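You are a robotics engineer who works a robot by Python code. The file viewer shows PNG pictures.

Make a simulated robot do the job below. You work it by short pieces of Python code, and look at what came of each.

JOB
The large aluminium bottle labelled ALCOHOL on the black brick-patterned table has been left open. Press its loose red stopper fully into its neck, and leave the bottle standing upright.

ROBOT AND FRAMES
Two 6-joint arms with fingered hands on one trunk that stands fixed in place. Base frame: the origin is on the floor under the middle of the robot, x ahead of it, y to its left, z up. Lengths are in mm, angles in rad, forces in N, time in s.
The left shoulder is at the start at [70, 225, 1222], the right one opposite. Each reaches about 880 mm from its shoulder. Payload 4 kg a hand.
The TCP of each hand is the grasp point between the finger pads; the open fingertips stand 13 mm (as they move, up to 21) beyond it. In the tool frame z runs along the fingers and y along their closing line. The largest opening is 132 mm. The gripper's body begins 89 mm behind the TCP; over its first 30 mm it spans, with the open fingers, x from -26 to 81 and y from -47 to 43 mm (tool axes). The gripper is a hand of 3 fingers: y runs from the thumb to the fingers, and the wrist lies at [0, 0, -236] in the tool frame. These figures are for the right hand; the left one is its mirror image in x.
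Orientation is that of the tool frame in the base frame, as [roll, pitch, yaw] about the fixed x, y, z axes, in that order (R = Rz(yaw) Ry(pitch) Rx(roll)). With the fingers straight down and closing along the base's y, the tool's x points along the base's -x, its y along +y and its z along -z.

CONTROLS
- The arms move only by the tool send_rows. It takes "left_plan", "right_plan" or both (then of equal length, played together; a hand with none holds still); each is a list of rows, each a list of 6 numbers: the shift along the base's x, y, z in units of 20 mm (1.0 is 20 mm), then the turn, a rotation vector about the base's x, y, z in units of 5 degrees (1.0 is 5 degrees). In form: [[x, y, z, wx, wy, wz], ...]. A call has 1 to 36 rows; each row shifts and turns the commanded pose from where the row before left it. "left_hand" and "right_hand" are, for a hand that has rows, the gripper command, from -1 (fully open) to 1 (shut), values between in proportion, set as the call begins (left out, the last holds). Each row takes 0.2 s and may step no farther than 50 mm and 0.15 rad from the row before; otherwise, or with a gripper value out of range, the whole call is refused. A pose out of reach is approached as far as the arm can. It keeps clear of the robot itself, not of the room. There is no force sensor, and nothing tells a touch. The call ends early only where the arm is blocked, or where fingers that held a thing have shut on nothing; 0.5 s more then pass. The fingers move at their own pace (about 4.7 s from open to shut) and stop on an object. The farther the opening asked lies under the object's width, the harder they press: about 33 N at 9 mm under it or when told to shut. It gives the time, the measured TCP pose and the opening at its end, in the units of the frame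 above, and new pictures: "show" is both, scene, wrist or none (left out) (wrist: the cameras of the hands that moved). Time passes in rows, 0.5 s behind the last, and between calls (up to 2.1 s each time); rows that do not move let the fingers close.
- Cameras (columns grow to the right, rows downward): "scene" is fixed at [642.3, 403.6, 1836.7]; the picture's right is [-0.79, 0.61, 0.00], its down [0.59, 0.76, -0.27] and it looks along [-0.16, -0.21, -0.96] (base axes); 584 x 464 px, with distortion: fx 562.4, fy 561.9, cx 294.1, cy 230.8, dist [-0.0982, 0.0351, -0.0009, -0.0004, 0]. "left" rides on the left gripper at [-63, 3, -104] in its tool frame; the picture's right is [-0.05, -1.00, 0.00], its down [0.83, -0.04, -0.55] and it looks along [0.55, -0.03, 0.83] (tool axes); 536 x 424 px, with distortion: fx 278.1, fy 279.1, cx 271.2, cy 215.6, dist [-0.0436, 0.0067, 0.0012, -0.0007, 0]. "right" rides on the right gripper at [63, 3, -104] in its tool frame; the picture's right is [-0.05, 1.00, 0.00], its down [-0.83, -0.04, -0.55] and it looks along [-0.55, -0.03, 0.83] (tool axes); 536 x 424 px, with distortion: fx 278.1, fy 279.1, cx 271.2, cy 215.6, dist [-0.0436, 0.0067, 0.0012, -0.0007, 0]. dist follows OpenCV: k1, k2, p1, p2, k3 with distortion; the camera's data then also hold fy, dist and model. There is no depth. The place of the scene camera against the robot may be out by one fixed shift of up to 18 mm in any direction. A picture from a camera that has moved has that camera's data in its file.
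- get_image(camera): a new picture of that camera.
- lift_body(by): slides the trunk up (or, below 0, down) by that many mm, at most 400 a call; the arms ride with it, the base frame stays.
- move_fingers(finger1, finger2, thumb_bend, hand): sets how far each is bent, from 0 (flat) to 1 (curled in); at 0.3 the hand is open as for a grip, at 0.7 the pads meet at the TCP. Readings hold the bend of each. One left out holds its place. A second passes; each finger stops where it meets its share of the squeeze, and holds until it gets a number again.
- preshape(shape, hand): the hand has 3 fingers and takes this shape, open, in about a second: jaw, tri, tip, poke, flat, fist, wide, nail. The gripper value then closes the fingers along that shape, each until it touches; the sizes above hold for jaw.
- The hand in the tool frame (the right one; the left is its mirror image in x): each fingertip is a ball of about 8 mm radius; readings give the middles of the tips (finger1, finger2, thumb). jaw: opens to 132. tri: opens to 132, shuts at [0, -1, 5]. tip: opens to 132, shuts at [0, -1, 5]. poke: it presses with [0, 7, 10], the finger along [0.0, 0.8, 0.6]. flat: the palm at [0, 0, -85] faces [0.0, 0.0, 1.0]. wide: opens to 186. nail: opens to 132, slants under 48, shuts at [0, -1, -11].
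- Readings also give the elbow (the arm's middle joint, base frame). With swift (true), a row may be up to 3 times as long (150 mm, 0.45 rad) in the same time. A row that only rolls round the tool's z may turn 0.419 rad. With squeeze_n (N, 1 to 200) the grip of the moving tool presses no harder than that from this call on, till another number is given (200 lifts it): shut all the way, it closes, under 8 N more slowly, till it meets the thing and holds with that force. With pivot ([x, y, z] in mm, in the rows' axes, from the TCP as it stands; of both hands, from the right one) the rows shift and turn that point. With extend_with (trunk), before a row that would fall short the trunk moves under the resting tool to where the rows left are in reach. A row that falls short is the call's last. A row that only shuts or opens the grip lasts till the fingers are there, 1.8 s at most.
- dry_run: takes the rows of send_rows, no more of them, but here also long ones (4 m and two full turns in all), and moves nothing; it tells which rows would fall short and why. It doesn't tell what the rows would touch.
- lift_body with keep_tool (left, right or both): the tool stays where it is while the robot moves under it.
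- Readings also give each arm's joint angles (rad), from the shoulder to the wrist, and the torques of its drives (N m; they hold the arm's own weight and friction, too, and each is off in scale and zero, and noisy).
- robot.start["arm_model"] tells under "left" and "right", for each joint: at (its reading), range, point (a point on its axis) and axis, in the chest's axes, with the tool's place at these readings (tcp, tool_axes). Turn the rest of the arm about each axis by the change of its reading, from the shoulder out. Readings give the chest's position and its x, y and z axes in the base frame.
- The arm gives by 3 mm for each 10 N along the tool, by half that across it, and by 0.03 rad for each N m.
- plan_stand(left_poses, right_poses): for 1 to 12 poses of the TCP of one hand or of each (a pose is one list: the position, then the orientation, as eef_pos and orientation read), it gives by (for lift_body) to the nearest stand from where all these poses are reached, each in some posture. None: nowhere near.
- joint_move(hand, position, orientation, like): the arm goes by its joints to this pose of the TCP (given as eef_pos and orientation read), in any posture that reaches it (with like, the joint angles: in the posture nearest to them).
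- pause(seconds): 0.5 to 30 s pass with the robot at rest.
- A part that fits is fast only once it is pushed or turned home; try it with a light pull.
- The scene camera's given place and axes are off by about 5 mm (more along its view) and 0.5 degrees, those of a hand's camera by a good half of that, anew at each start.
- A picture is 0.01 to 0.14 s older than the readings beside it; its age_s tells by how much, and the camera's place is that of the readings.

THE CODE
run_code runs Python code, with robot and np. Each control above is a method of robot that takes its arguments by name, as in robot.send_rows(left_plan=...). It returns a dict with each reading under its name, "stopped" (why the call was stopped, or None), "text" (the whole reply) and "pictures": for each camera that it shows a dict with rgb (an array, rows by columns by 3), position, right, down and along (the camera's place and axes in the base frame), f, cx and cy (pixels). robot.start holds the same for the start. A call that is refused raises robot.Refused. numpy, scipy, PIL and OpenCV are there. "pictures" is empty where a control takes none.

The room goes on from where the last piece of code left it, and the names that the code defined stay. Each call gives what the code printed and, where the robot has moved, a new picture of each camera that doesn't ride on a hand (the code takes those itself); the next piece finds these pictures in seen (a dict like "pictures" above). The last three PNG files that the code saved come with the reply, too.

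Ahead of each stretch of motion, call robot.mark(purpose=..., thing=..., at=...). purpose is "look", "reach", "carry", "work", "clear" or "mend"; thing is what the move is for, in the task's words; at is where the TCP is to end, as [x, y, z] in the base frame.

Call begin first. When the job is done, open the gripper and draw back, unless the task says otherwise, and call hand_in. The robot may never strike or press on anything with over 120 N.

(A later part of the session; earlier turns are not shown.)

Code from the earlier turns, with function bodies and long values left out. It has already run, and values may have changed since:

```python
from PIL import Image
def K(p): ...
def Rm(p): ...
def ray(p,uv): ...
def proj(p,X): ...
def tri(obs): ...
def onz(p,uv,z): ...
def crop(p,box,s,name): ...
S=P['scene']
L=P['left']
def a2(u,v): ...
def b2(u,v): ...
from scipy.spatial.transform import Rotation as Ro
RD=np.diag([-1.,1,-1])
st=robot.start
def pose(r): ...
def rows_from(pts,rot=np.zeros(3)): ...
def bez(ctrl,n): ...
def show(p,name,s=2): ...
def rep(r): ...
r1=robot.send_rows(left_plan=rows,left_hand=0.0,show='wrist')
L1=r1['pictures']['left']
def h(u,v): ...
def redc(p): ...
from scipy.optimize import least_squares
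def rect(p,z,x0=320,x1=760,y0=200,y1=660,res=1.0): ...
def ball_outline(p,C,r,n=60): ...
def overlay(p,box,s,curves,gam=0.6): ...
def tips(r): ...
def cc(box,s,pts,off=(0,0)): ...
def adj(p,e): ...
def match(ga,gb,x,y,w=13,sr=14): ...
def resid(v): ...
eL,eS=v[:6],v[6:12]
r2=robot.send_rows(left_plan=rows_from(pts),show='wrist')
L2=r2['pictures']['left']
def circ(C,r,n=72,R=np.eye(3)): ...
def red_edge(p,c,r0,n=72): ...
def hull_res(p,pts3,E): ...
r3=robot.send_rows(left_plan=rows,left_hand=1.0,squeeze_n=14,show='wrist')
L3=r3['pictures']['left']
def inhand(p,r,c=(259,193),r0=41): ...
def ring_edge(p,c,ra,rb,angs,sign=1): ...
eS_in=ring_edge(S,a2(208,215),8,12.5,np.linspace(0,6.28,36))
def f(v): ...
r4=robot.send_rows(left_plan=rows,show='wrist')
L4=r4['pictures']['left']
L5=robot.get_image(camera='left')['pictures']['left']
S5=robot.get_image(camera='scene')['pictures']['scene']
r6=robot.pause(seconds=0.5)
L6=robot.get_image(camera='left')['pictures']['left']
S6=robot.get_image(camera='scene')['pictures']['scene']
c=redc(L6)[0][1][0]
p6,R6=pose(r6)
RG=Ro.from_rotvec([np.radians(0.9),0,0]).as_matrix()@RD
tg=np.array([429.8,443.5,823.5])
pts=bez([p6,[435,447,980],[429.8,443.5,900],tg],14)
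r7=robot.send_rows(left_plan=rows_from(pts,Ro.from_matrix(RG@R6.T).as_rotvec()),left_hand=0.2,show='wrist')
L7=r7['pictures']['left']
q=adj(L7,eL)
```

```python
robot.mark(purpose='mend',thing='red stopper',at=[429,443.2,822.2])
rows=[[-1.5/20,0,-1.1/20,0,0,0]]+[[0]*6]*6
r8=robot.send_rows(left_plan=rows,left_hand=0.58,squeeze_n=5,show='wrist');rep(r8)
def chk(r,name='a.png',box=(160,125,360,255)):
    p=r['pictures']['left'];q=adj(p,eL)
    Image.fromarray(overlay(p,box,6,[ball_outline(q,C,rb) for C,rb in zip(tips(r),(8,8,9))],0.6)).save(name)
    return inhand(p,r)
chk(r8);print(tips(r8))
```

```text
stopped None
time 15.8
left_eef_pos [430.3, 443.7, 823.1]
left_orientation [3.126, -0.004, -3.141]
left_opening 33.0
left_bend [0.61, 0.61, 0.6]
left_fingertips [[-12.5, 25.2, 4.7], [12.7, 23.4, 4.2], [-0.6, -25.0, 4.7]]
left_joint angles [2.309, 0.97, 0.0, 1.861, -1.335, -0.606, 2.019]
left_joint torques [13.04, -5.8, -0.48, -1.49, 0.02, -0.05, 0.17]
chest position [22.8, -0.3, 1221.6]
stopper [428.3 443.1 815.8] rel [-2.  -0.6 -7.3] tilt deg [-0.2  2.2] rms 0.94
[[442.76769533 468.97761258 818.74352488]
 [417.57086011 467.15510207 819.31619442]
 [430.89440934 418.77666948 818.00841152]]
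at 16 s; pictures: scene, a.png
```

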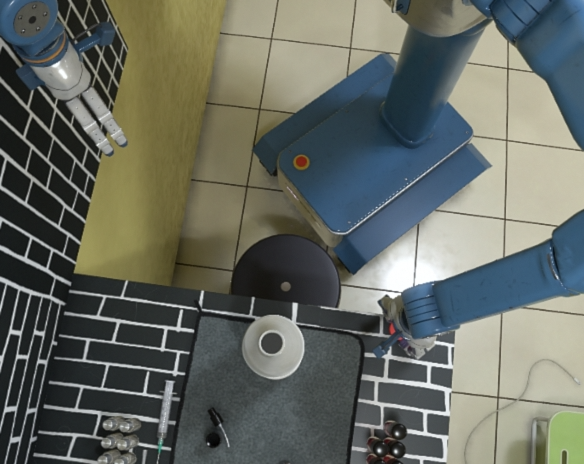

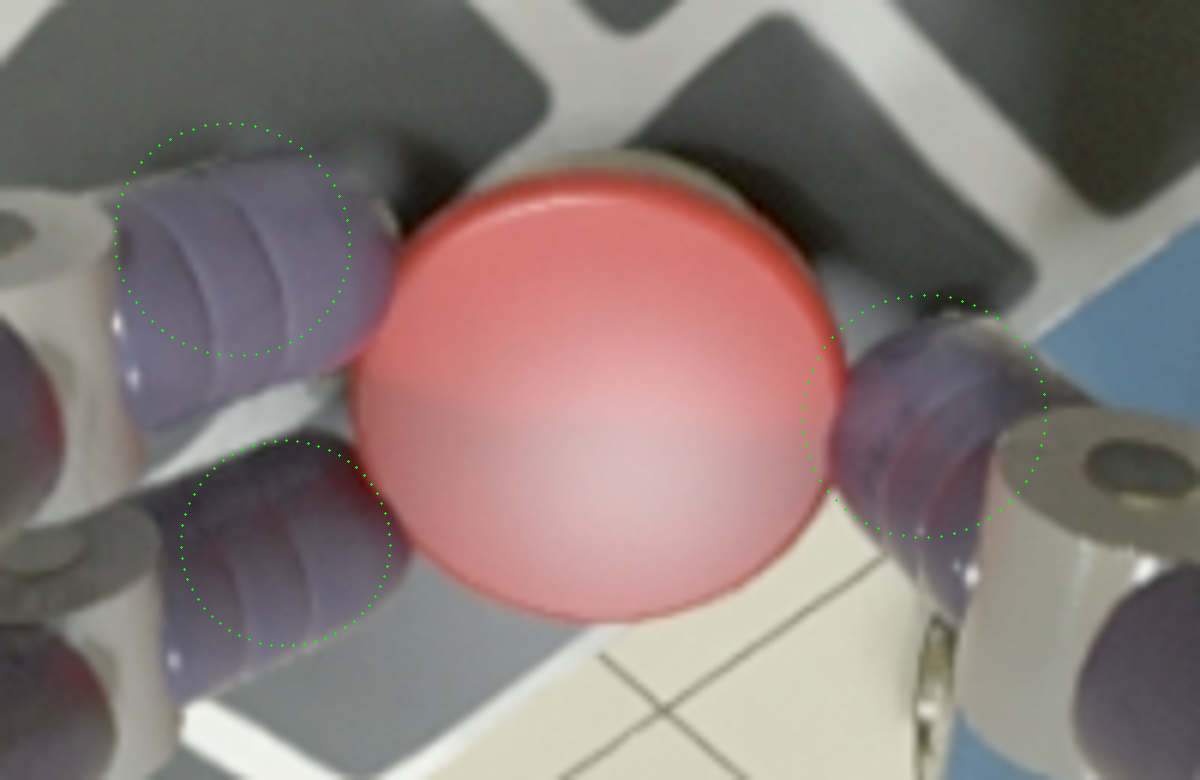

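```python
L8=r8['pictures']['left']
allv=[(st,L),(r1,L1),(r2,L2),(r3,L3),(r4,L4),(r6,L6),(r7,L7),(r8,L8)]
for r,p in allv:
    pp,R=pose(r);print((R.T@(p['position']-pp)).round(1),np.degrees(Ro.from_matrix(R.T@Rm(p).T@(pose(st)[1].T@Rm(L).T).T).as_rotvec()).round(2),p['age_s'],p['cx'],p['cy'],p['f'])
L8b=robot.get_image(camera='left')['pictures']['left'];print(L8b['position'],L8['position']);inhand(L8b,r8)
A=np.vstack([overlay(p,(150,135,370,245),5,[],0.55) for p in (L3,L8b)]);Image.fromarray(A).save('a.png')
```

```text
[ -61.    4. -103.] [0. 0. 0.] 0.035 271.2 215.6 278.1
[ -61.4    4.7 -104.6] [ 0.03  0.08 -0.03] 0.026 271.2 215.6 278.1
[ -63.2    4.9 -103.1] [0.09 0.21 0.23] 0.029 271.2 215.6 278.1
[ -62.3    4.2 -104.3] [0.1  0.12 0.19] 0.032 271.2 215.6 278.1
[ -63.     5.5 -104.2] [ 0.17  0.05 -0.03] 0.023 271.2 215.6 278.1
[ -62.9    3.6 -104.5] [ 0.18  0.16 -0.01] 0.031 271.2 215.6 278.1
[ -62.6    3.6 -104.7] [0.27 0.04 0.09] 0.036 271.2 215.6 278.1
[ -60.6    3.4 -103.4] [0.2  0.16 0.01] 0.039 271.2 215.6 278.1
[491.3 445.5 926.3] [491.3 445.5 926.3]
stopper [428.3 443.1 815.8] rel [-2.  -0.6 -7.3] tilt deg [-0.3  2.2] rms 0.91
at 16 s; pictures: a.png
```

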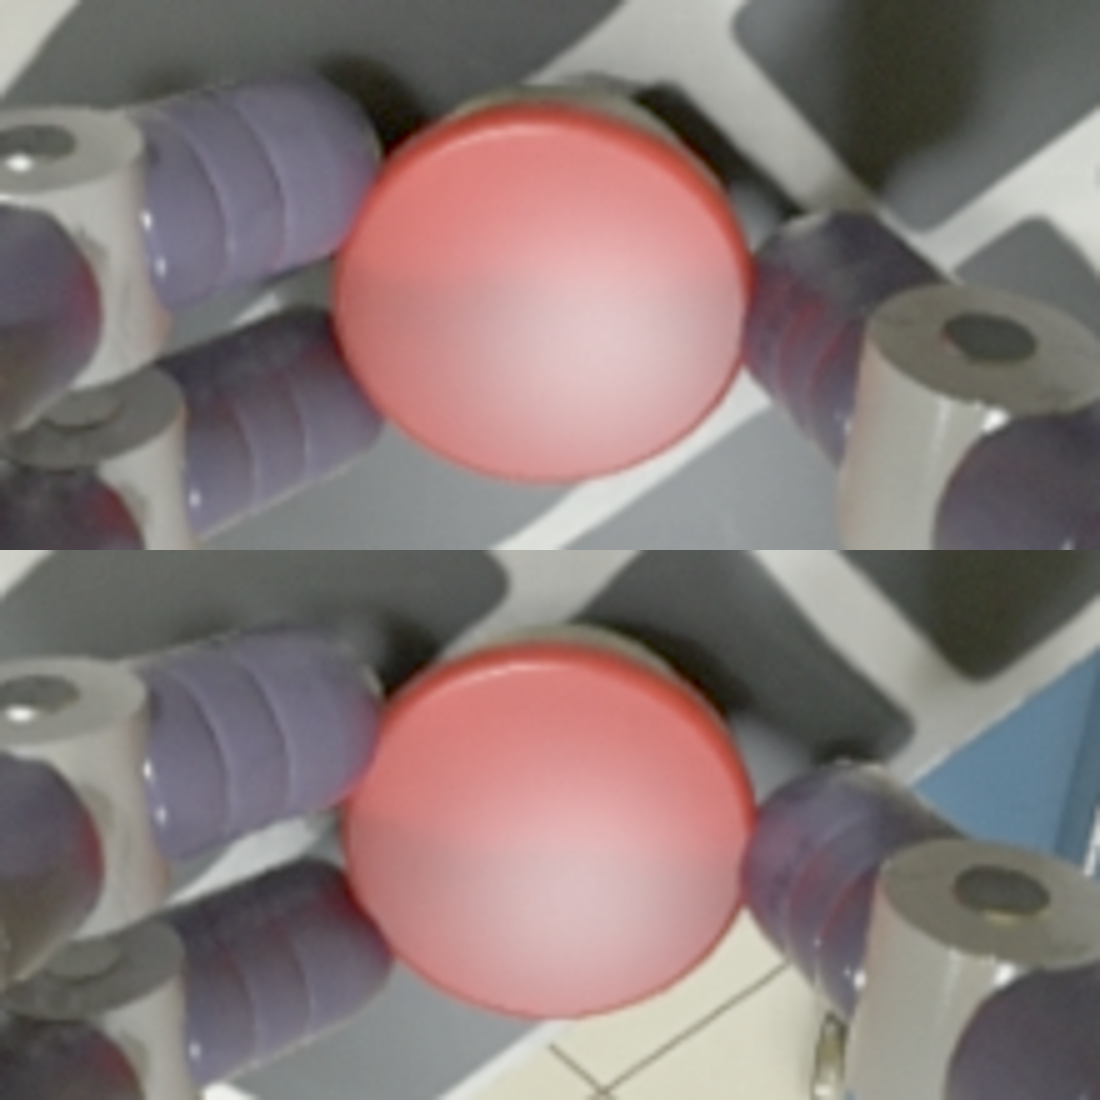

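```python
CT=np.array([-62.1,4.2,-104.])
RCT=Ro.from_matrix([pose(r)[1].T@Rm(p).T for r,p in allv]).mean().as_matrix()
def toolcam(p):
    q=dict(p);q['position']=RG@CT;q['right'],q['down'],q['along']=(RG@RCT).T;return q
def intool(p): return inhand(toolcam(p),{'left_eef_pos':[0,0,0],'left_orientation':Ro.from_matrix(RG).as_euler('xyz')})
intool(L3);intool(L8b)
p8=np.array([429,443.3,822.4])
tg=np.array([468,455,840.])
pts=bez([p8,p8+[0,0,12],p8+[15,8,14],tg],7)
robot.mark(purpose='carry',thing='red stopper',at=tg.tolist())
r9=robot.send_rows(left_plan=rows_from(pts),show='wrist');rep(r9)
L9=r9['pictures']['left'];intool(L9)
A=np.vstack([overlay(p,(150,135,370,245),5,[],0.55) for p in (L8b,L9)]);Image.fromarray(A).save('a.png')
```

```text
stopper [-0.5  0.8 -4.6] rel [-0.5  0.8 -4.6] tilt deg [-0.1  1.1] rms 0.36
stopper [-0.3  0.4 -6.7] rel [-0.3  0.4 -6.7] tilt deg [-0.2  1.9] rms 0.91
stopped None
time 17.6
left_eef_pos [469.4, 454.6, 838.8]
left_orientation [3.129, -0.005, -3.14]
left_opening 33.0
left_bend [0.61, 0.61, 0.6]
left_fingertips [[-12.5, 25.2, 4.7], [12.7, 23.4, 4.2], [0.2, -24.4, 4.2]]
left_joint angles [2.276, 0.85, 0.0, 1.726, -1.038, -0.6, 1.796]
left_joint torques [15.64, -4.48, -0.33, -1.98, -0.09, -0.02, 0.22]
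chest position [23.0, -0.4, 1221.6]
stopper [-0.4  0.3 -6.9] rel [-0.4  0.3 -6.9] tilt deg [0.1 2.7] rms 1.02
at 18 s; pictures: scene, a.png
```

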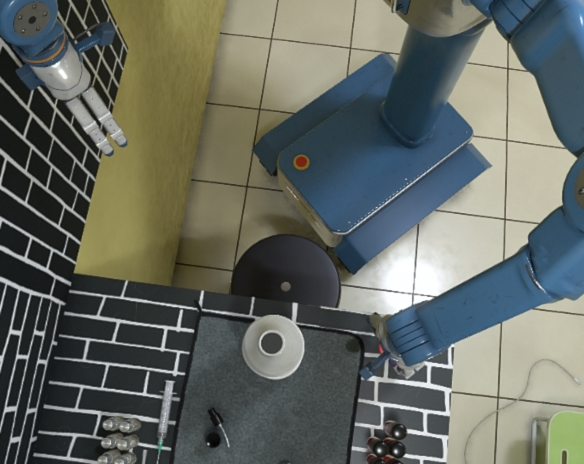

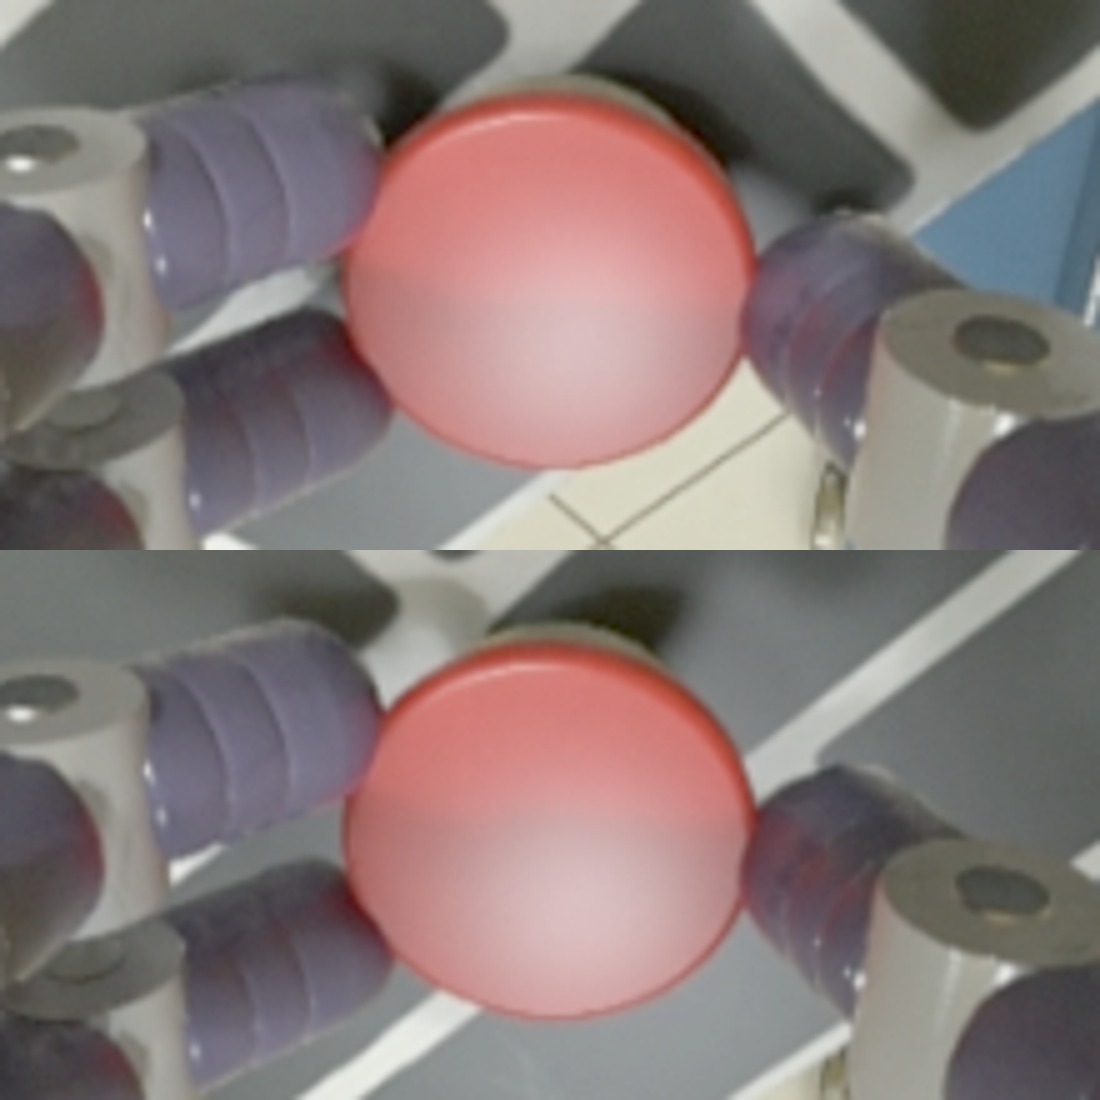

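```python
r10=robot.pause(seconds=2);print(r10['left_opening'],r10['stopped'])
L10=robot.get_image(camera='left')['pictures']['left'];intool(L10)
for p in (L8b,L9,L10):
    e=red_edge(p,(260,191),40);print(len(e),e[16:21,1].mean().round(2),e[52:57,1].mean().round(2),e[34:38,0].mean().round(2))
A=np.vstack([overlay(p,(150,135,370,245),5,[],0.55) for p in (L9,L10)]);Image.fromarray(A).save('a.png')
```

```text
33.0 None
stopper [-0.4  0.3 -6.8] rel [-0.4  0.3 -6.8] tilt deg [-0.   2.4] rms 0.93
72 228.39 153.84 218.26
72 228.63 153.86 218.19
72 228.57 153.73 218.12
at 20 s; pictures: scene, a.png
```

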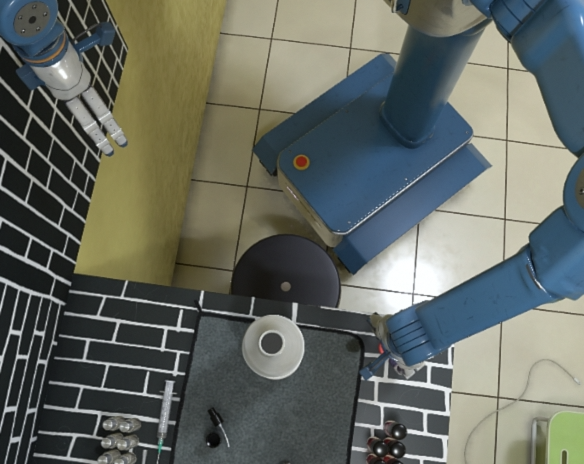

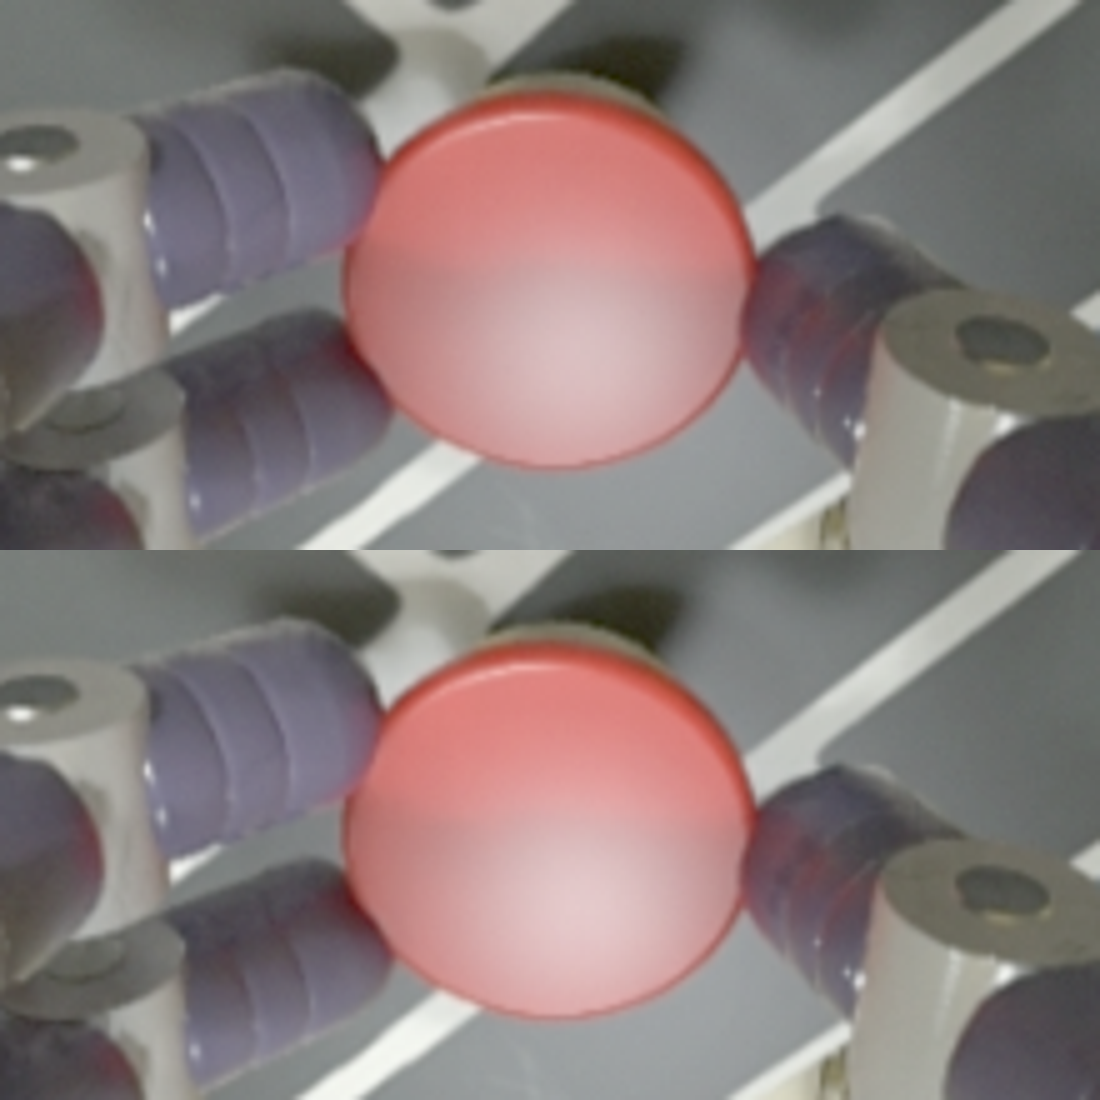

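```python
p9=np.array([468.5,455,839.5]);tg=np.array([629,340,1135.])
pts=bez([p9,p9+[8,0,160],p9+[25,0,320],tg],28)
rows=rows_from(pts);print(robot.dry_run(left_plan=rows)['text'])
robot.mark(purpose='carry',thing='red stopper',at=tg.tolist())
r11=robot.send_rows(left_plan=rows,show='wrist');rep(r11)
L11=r11['pictures']['left'];show(L11,'a.png');crop(L11,(180,70,340,250),6,'b.png')
intool(L11)
```

```text
every row is in reach
left fingertips at the last pose, as now bent (base frame): [[640.0, 365.0, 1132.0], [616.0, 364.0, 1131.0], [628.0, 317.0, 1132.0]]
stopped None
time 25.7
left_eef_pos [628.5, 340.8, 1136.1]
left_orientation [3.125, -0.003, -3.141]
left_opening 31.8
left_bend [0.6, 0.61, 0.6]
left_fingertips [[-12.5, 25.2, 4.7], [12.8, 23.7, 5.6], [0.2, -24.4, 4.2]]
left_joint angles [2.459, 0.237, 0.0, 1.164, -0.208, -1.267, 1.478]
left_joint torques [20.69, -1.19, -0.4, -4.37, -0.04, 0.04, 0.15]
chest position [23.0, -0.4, 1221.6]
stopper [-0.3  0.6 -7.1] rel [-0.3  0.6 -7.1] tilt deg [0.4 1.3] rms 0.74
at 26 s; pictures: scene, a.png, b.png
```

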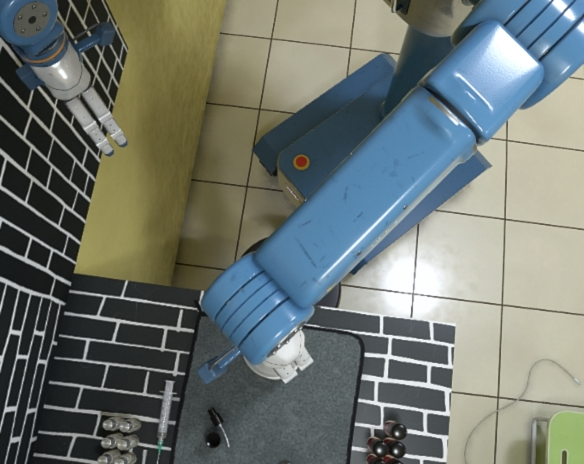

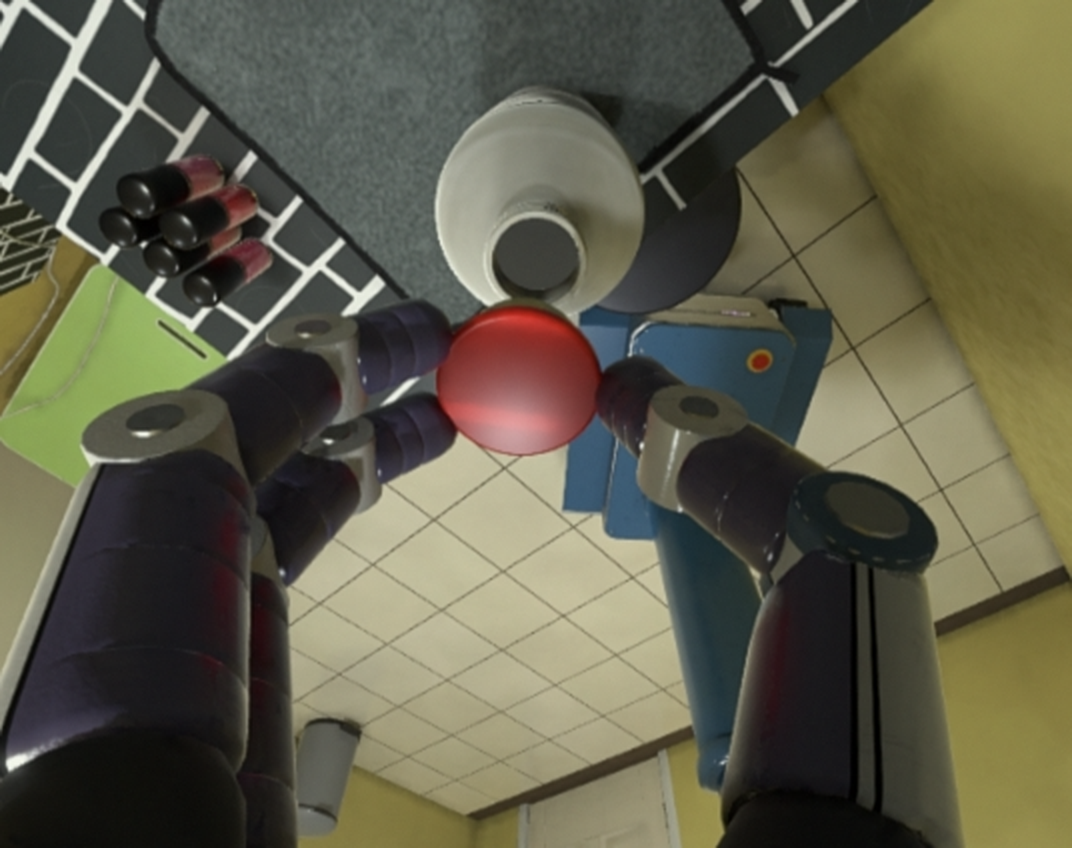

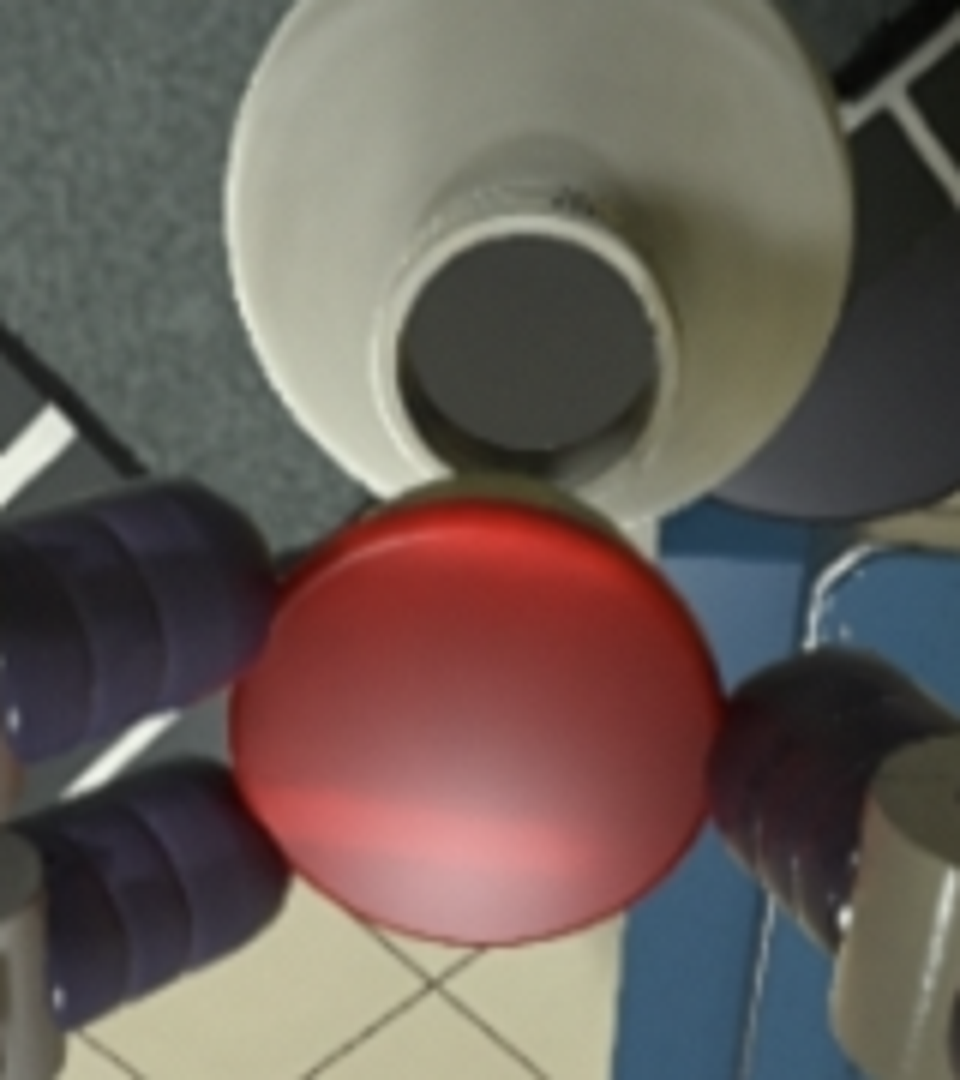

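```python
c11=cc((180,70),6,[(528,362)])[0]
e11=ring_edge(L11,c11,19.5,24.5,np.radians(np.arange(130,400,7)))
eL_in2=ring_edge(L,b2(253,-15),16,22,np.radians(np.arange(20,165,8)))
def f(v): return np.r_[0.3*hull_res(adj(S,eS),circ(v[:3],v[3]),eS_in),hull_res(adj(L,eL),circ(v[:3],v[3]),eL_in2),hull_res(adj(L11,eL),circ(v[:3],v[3]),e11)]
s=least_squares(f,[628,338,1045,15],loss='soft_l1',f_scale=.5);print(s.x.round(1),np.sqrt(np.mean(s.fun**2)))
neck=s.x
def f(v): return np.r_[hull_res(adj(L,eL),circ(v[:3],v[3]),eL_in2),hull_res(adj(L11,eL),circ(v[:3],v[3]),e11)]
s=least_squares(f,[628,338,1045,15],loss='soft_l1',f_scale=.5);print(s.x.round(1),np.sqrt(np.mean(s.fun**2)))
sp=inhand(L11,r11)
print(L11['position']-pose(r11)[1]@CT)
Image.fromarray(np.hstack([overlay(L11,(230,90,310,170),7,[e11]),overlay(L,(85,0,165,80),7,[eL_in2])])).save('a.png')
```

```text
[ 631.1  338.  1048.5   15.6] 0.5058473765627671
[ 631.2  338.  1048.8   15.6] 0.40275115532168665
stopper [ 628.3  339.3 1130.1] rel [-0.2 -1.5 -6. ] tilt deg [0.6 1.5] rms 0.74
[ 628.58959091  338.48914675 1137.23139813]
at 26 s; pictures: a.png
```

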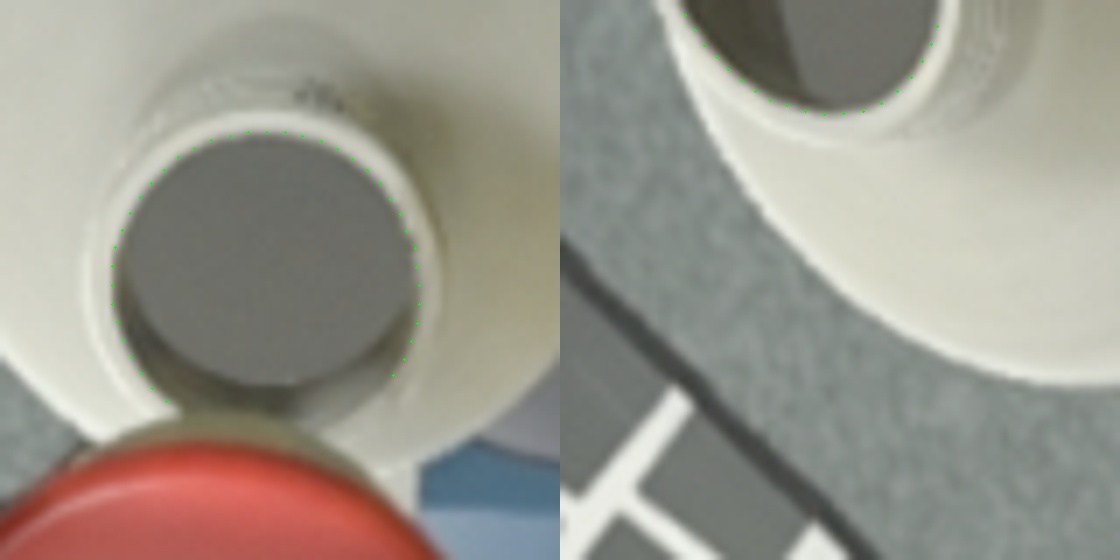

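```python
d=np.array([2.9,-1.3,-53.])
pts=bez([[0,0,0],[d[0],d[1],-25],d],6)
robot.mark(purpose='carry',thing='red stopper',at=[631.5,337.5,1084])
r12=robot.send_rows(left_plan=rows_from(pts),show='wrist');rep(r12)
L12=r12['pictures']['left'];sp=inhand(L12,r12);intool(L12)
q=adj(L12,eL)
Image.fromarray(np.hstack([overlay(L12,(200,110,320,240),5,[proj(q,circ(neck[:3],neck[3]))],0.8),overlay(L12,(200,110,320,240),5,[],0.8)])).save('a.png')
crop(L12,(215,125,315,195),12,'b.png')
```

```text
stopped None
time 27.2
left_eef_pos [630.6, 340.2, 1081.3]
left_orientation [3.125, -0.003, -3.141]
left_opening 31.8
left_bend [0.6, 0.61, 0.6]
left_fingertips [[-12.5, 25.2, 4.7], [12.8, 23.7, 5.6], [0.2, -24.4, 4.2]]
left_joint angles [2.396, 0.244, 0.0, 1.23, -0.213, -1.14, 1.491]
left_joint torques [20.86, -1.21, -0.46, -4.4, 0.05, 0.04, 0.15]
chest position [23.0, -0.3, 1221.6]
stopper [ 629.7  341.8 1075.6] rel [-0.9  1.6 -5.7] tilt deg [0.4 1.4] rms 0.71
stopper [-0.5  0.6 -7.4] rel [-0.5  0.6 -7.4] tilt deg [0.3 1.3] rms 0.71
at 27 s; pictures: scene, a.png, b.png
```

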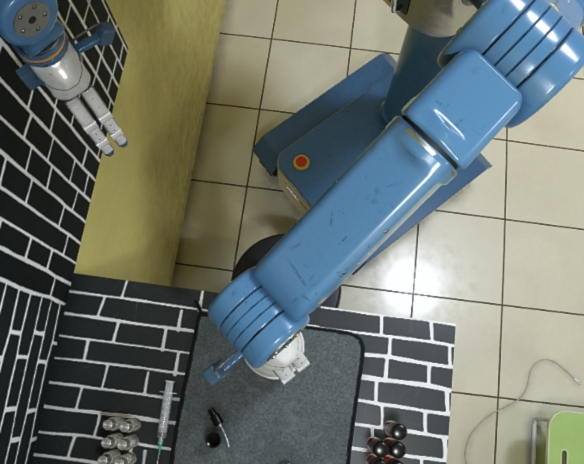

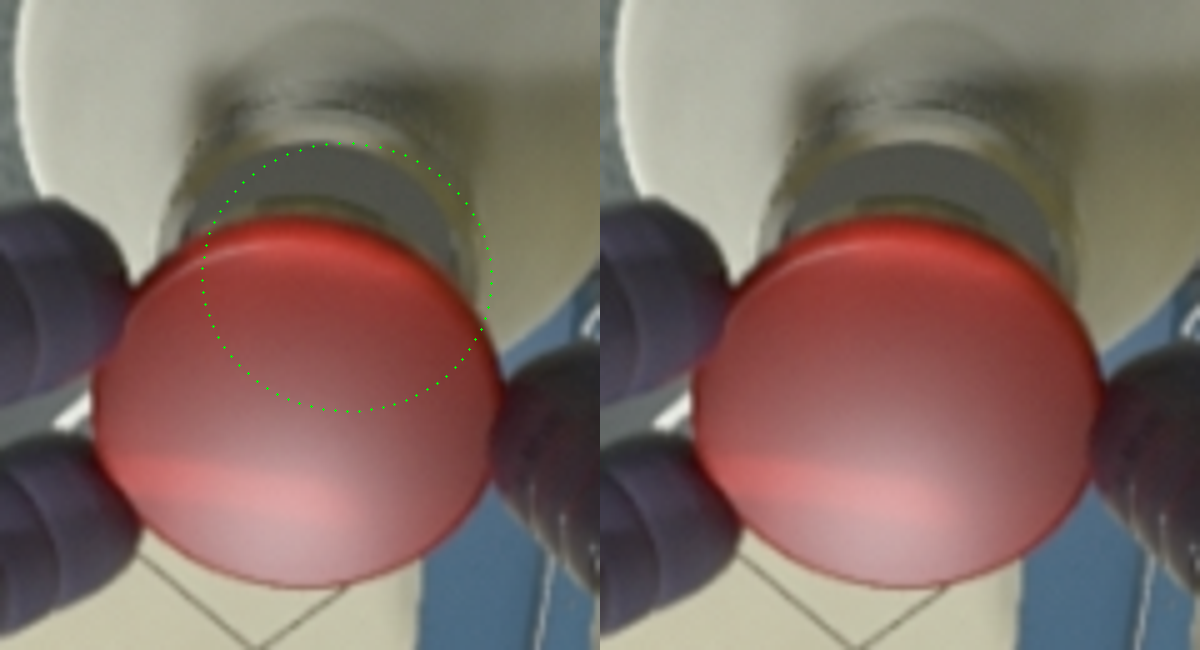

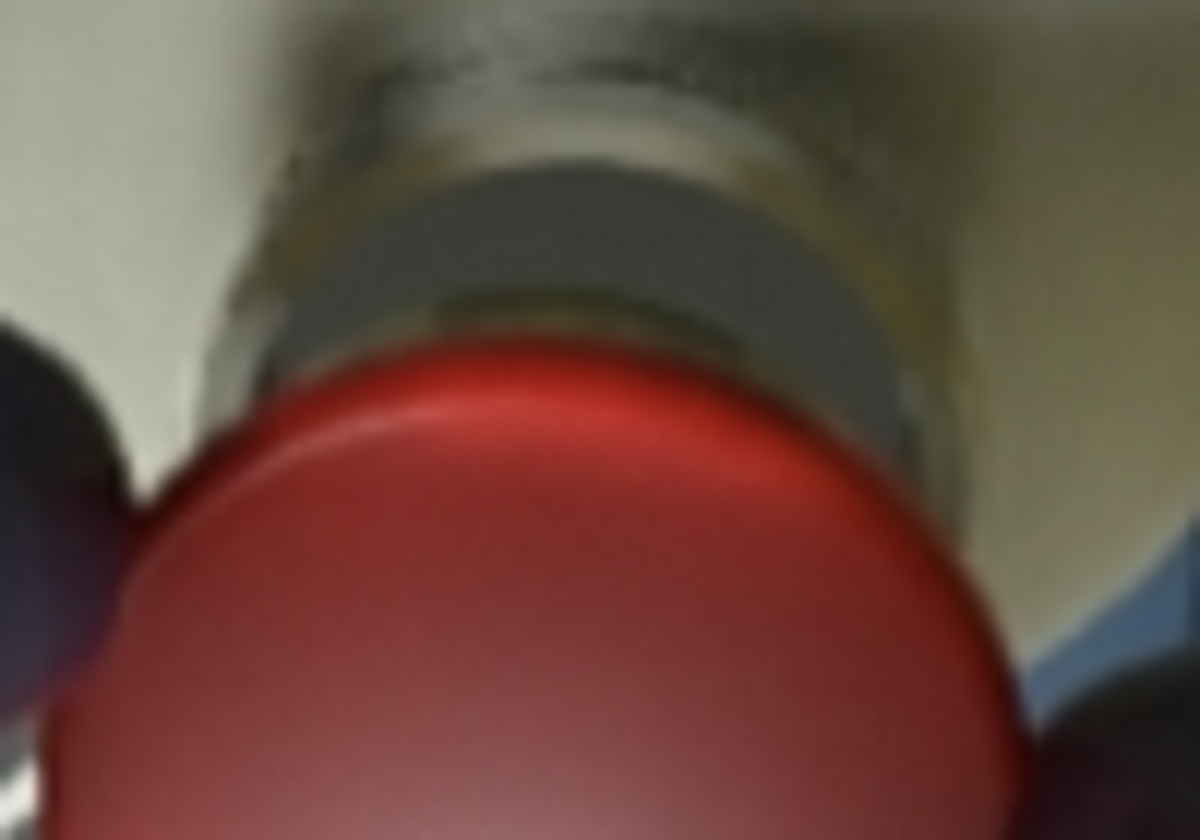

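```python
e12=np.array(cc((215,125),12,[(254,395),(268,345),(295,295),(335,248),(385,208),(440,180),(500,162),(570,156),(640,162),(700,178),(760,208),(815,252),(860,300),(895,360),(916,420),(922,470)]))
def fused(r,p):
    pp,R=pose(r);q=dict(p);q['position']=0.5*(p['position']+pp+R@CT)
    q['right'],q['down'],q['along']=Ro.from_matrix([Rm(p).T,R@RCT]).mean().as_matrix().T
    return adj(q,eL)
def sh(p,d): q=dict(p);q['position']=p['position']+d;return q
V=[(fused(st,L),eL_in2),(fused(r11,L11),e11),(fused(r12,L12),e12)]
def f(v): return np.concatenate([hull_res(sh(p,v[4+3*i:7+3*i]),circ(v[:3],v[3]),e)/0.5 for i,(p,e) in enumerate(V)]+[v[4:]/0.6])
s=least_squares(f,np.r_[neck,np.zeros(9)]);print(s.x.round(1),np.sqrt(np.mean(s.fun**2)),np.sqrt(np.diag(np.linalg.inv(s.jac.T@s.jac))).round(2))
neck=s.x[:4];q=sh(V[2][0],s.x[10:13])
e=red_edge(L12,(259,190),41);ang=np.degrees(np.arctan2(e[:,1]-190,e[:,0]-259))%360
keep=~((ang<22)|(ang>352)|((ang>185)&(ang<220)))
def g(v): return hull_res(q,np.r_[circ(v+[0,0,.75],18.89),circ(v-[0,0,.75],18.89)],e[keep])
s2=least_squares(g,sp[:3],loss='soft_l1',f_scale=.4);print(s2.x.round(1),np.sqrt(np.mean(s2.fun**2)),'neck-stopper',(neck[:3]-s2.x).round(1))
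# plug's lower edge
ep=np.array(cc((215,125),12,[(320,362),(380,328),(440,302),(500,288),(560,284),(620,291),(680,308),(740,338),(800,380)]))
for dz in (15,16.5):
    s3=least_squares(lambda v:hull_res(q,circ([s2.x[0],v[0],s2.x[2]-dz],v[1]),ep),[s2.x[1],15]);print(dz,s3.x.round(1))
Image.fromarray(overlay(L12,(200,110,320,240),8,[proj(q,circ(neck[:3],neck[3])),proj(q,circ(s2.x,18.89)),ep],0.8)).save('a.png')
```

```text
[ 6.3100e+02  3.3970e+02  1.0461e+03  1.5500e+01 -2.0000e-01  1.0000e-01
  0.0000e+00  1.0000e-01  9.0000e-01 -2.0000e-01  1.0000e-01 -1.0000e+00
  1.0000e-01] 0.37445232733535244 [0.43 0.4  1.21 0.11 0.51 0.49 0.58 0.39 0.39 0.56 0.43 0.39 0.56]
[ 630.5  340.3 1075.9] 0.31689577300836097 neck-stopper [  0.5  -0.6 -29.8]
15 [340.1  15.7]
16.5 [340.2  15.2]
at 27 s; pictures: a.png
```

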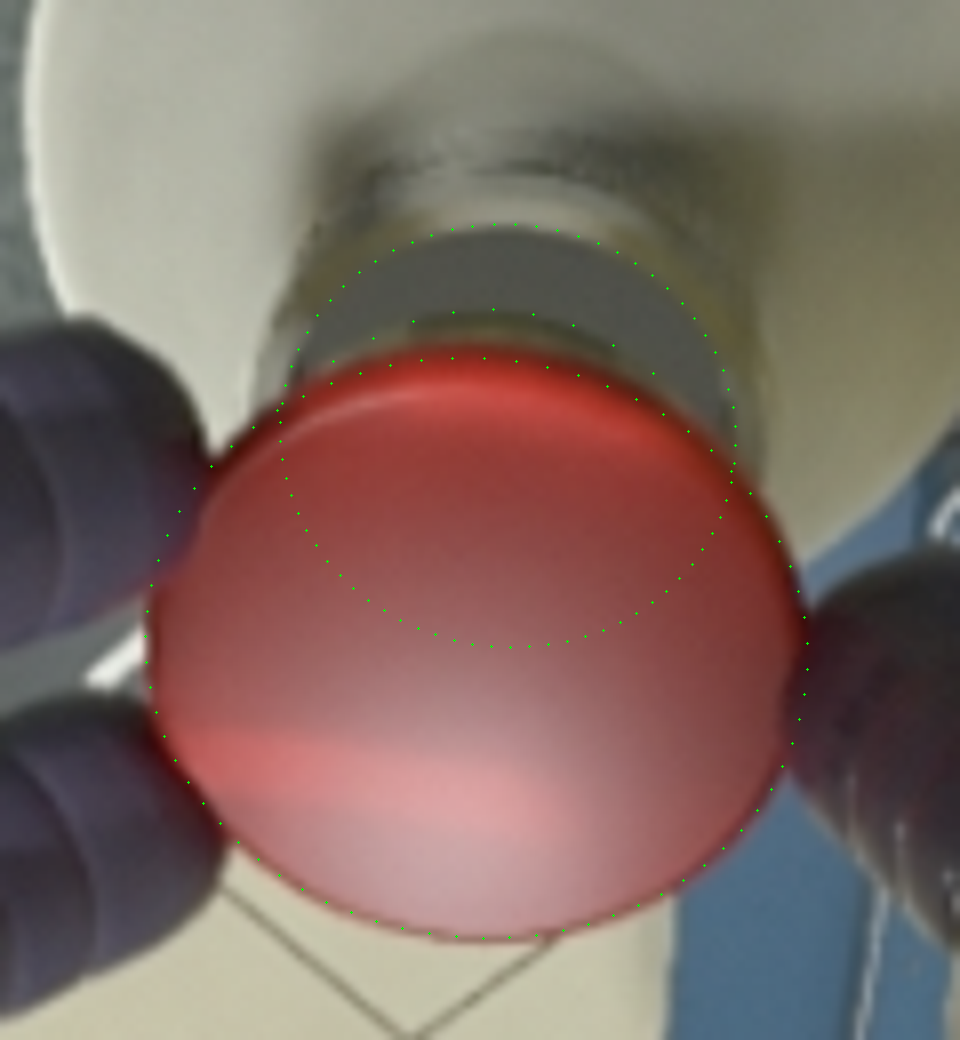

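```python
robot.mark(purpose='carry',thing='red stopper',at=[631,339.5,1065])
pts=[[0,0,0],[.3,-.4,-5],[.4,-.5,-9.5],[.4,-.5,-12.5],[.4,-.5,-15],[.4,-.5,-17]]
r13=robot.send_rows(left_plan=rows_from(pts),show='wrist');rep(r13)
L13=r13['pictures']['left'];intool(L13)
Image.fromarray(np.hstack([overlay(p,(200,110,320,240),5,[],0.7) for p in (L12,L13)])).save('a.png')
```

```text
stopped None
time 28.5
left_eef_pos [632.8, 340.3, 1066.5]
left_orientation [3.126, -0.003, -3.141]
left_opening 31.8
left_bend [0.6, 0.61, 0.6]
left_fingertips [[-12.5, 25.2, 4.7], [12.8, 23.7, 5.6], [0.2, -24.4, 4.2]]
left_joint angles [2.368, 0.246, 0.0, 1.237, -0.211, -1.107, 1.491]
left_joint torques [20.86, -1.0, -0.33, -4.37, -0.03, 0.12, 0.16]
chest position [22.8, -0.4, 1221.6]
stopper [-0.6  0.6 -7.4] rel [-0.6  0.6 -7.4] tilt deg [-0.3  2.2] rms 0.67
at 29 s; pictures: scene, a.png
```

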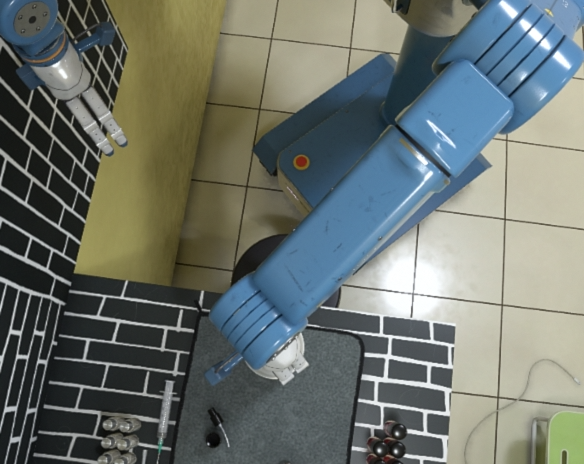

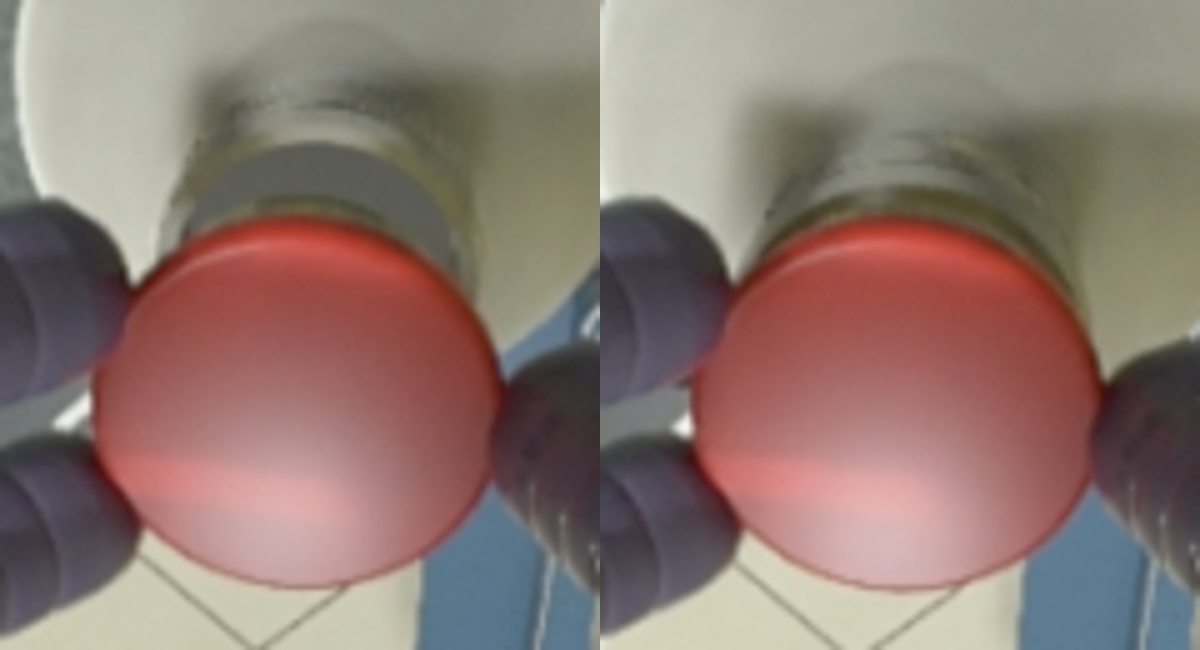

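```python
robot.mark(purpose='work',thing='red stopper',at=[631,339.5,1059])
r14=robot.send_rows(left_plan=rows_from([[0,0,-2*i] for i in range(4)]),show='wrist');rep(r14)
L14=r14['pictures']['left'];intool(L14)
Image.fromarray(np.hstack([overlay(p,(200,110,320,240),5,[],0.7) for p in (L13,L14)])).save('a.png')
```

```text
stopped None
time 29.4
left_eef_pos [630.9, 339.1, 1059.5]
left_orientation [3.126, -0.003, -3.141]
left_opening 31.8
left_bend [0.6, 0.61, 0.6]
left_fingertips [[-12.5, 25.2, 4.7], [12.8, 23.7, 5.6], [0.2, -24.4, 4.2]]
left_joint angles [2.365, 0.248, 0.0, 1.25, -0.213, -1.089, 1.492]
left_joint torques [21.56, -1.07, -0.44, -4.29, -0.02, 0.03, 0.16]
chest position [22.9, -0.3, 1221.6]
stopper [-0.6  0.6 -7.7] rel [-0.6  0.6 -7.7] tilt deg [-0.3  2.1] rms 0.65
at 29 s; pictures: scene, a.png
```

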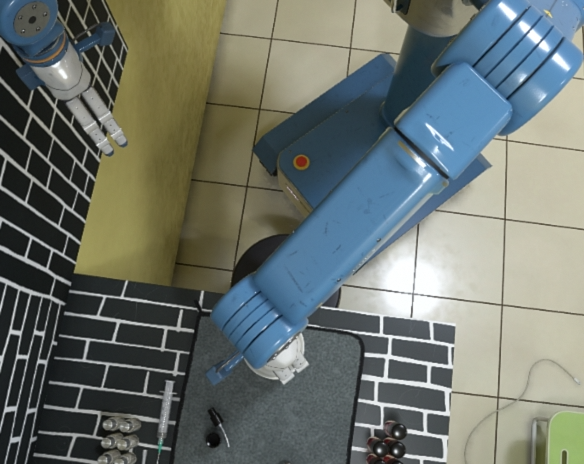

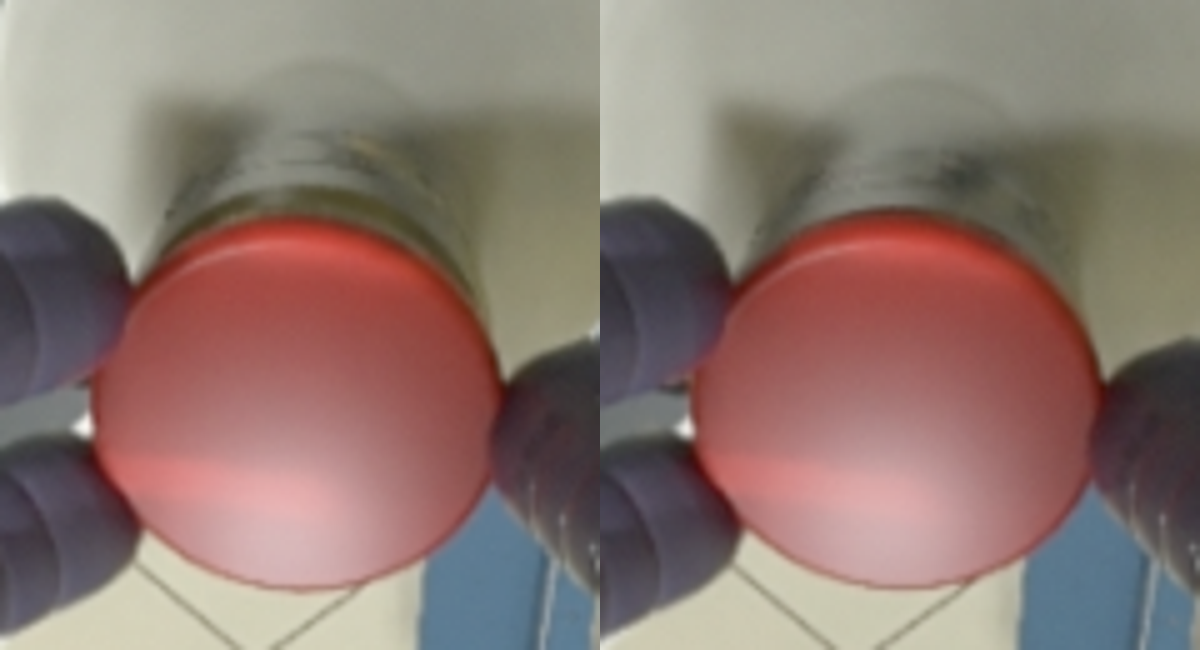

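```python
robot.mark(purpose='work',thing='red stopper',at=[631,339.5,1054.5])
r15=robot.send_rows(left_plan=rows_from([[0,0,0],[0,0,-2],[0,0,-3.6],[0,0,-5]]),show='wrist');rep(r15)
L15=r15['pictures']['left'];intool(L15)
Image.fromarray(np.hstack([overlay(p,(200,110,320,240),5,[],0.7) for p in (L14,L15)])).save('a.png')
```

```text
stopped None
time 30.2
left_eef_pos [631.6, 338.5, 1056.8]
left_orientation [3.125, -0.001, -3.141]
left_opening 33.4
left_bend [0.6, 0.6, 0.6]
left_fingertips [[-12.5, 25.2, 4.7], [12.8, 23.7, 5.6], [1.1, -23.9, 2.8]]
left_joint angles [2.358, 0.244, 0.0, 1.248, -0.211, -1.082, 1.492]
left_joint torques [18.42, -0.63, -0.37, -3.97, 0.01, 0.09, 0.12]
chest position [23.1, 0.6, 1221.6]
stopper [-0.7  1.  -6.6] rel [-0.7  1.  -6.6] tilt deg [-1.   2.2] rms 0.63
at 30 s; pictures: scene, a.png
```

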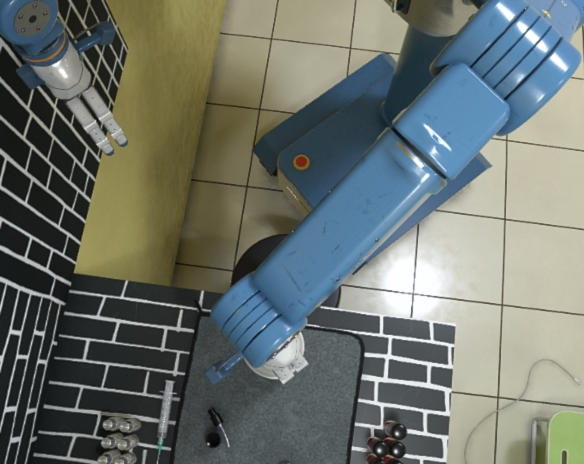

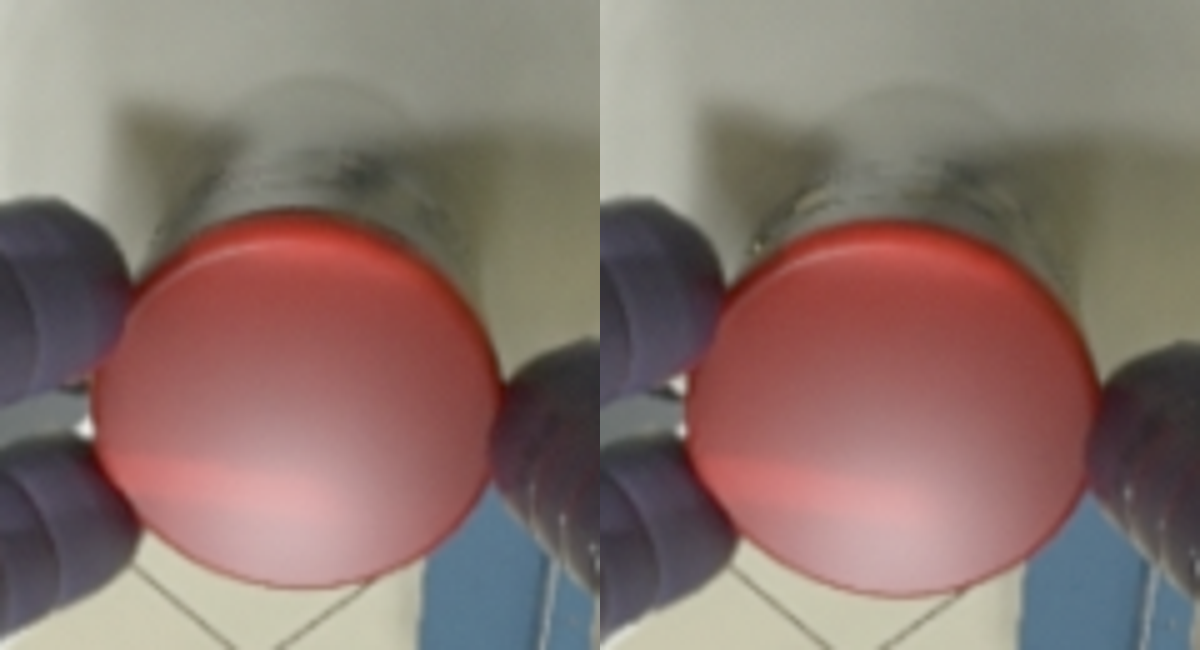

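```python
robot.mark(purpose='reach',thing='red stopper',at=[631,339,1072])
r16=robot.send_rows(left_plan=rows_from([[0,0,0],[0,0,1],[0,0,1.5],[0,0,5],[0,0,12],[0,0,18]]),left_hand=0.33,show='wrist');rep(r16)
L16=r16['pictures']['left']
def stop_fit(r,p,c,r0,angs=None):
    q=fused(r,p);e=red_edge(p,c,r0);ang=np.degrees(np.arctan2(e[:,1]-c[1],e[:,0]-c[0]))%360
    if angs is not None: e=e[np.any([(ang>a)&(ang<b) for a,b in angs],axis=0)]
    s=least_squares(lambda v:hull_res(q,np.r_[circ(v+[0,0,.75],18.89),circ(v-[0,0,.75],18.89)],e),[631,340,1049],loss='soft_l1',f_scale=.4)
    print('flange',s.x.round(1),np.sqrt(np.mean(s.fun**2)).round(2));return s.x
c=proj(fused(r16,L16),[631,340,1049.7])[0];print(c);stop_fit(r16,L16,c,36,[(45,130),(215,350)])
Image.fromarray(overlay(L16,(180,100,340,240),7,[],0.7)).save('a.png')
```

```text
stopped None
time 32.3
left_eef_pos [631.9, 338.6, 1074.5]
left_orientation [3.126, -0.003, -3.141]
left_opening 44.3
left_bend [0.57, 0.56, 0.56]
left_fingertips [[-12.5, 29.9, 4.1], [11.4, 30.2, 5.7], [0.1, -30.5, 4.3]]
left_joint angles [2.382, 0.243, 0.0, 1.232, -0.209, -1.122, 1.491]
left_joint torques [20.2, -1.84, -0.24, -4.54, 0.14, -0.11, 0.1]
chest position [23.7, 0.0, 1221.4]
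[258.02342979 177.02428147]
flange [ 630.4  339.7 1052.3] 0.27
at 32 s; pictures: scene, a.png
```

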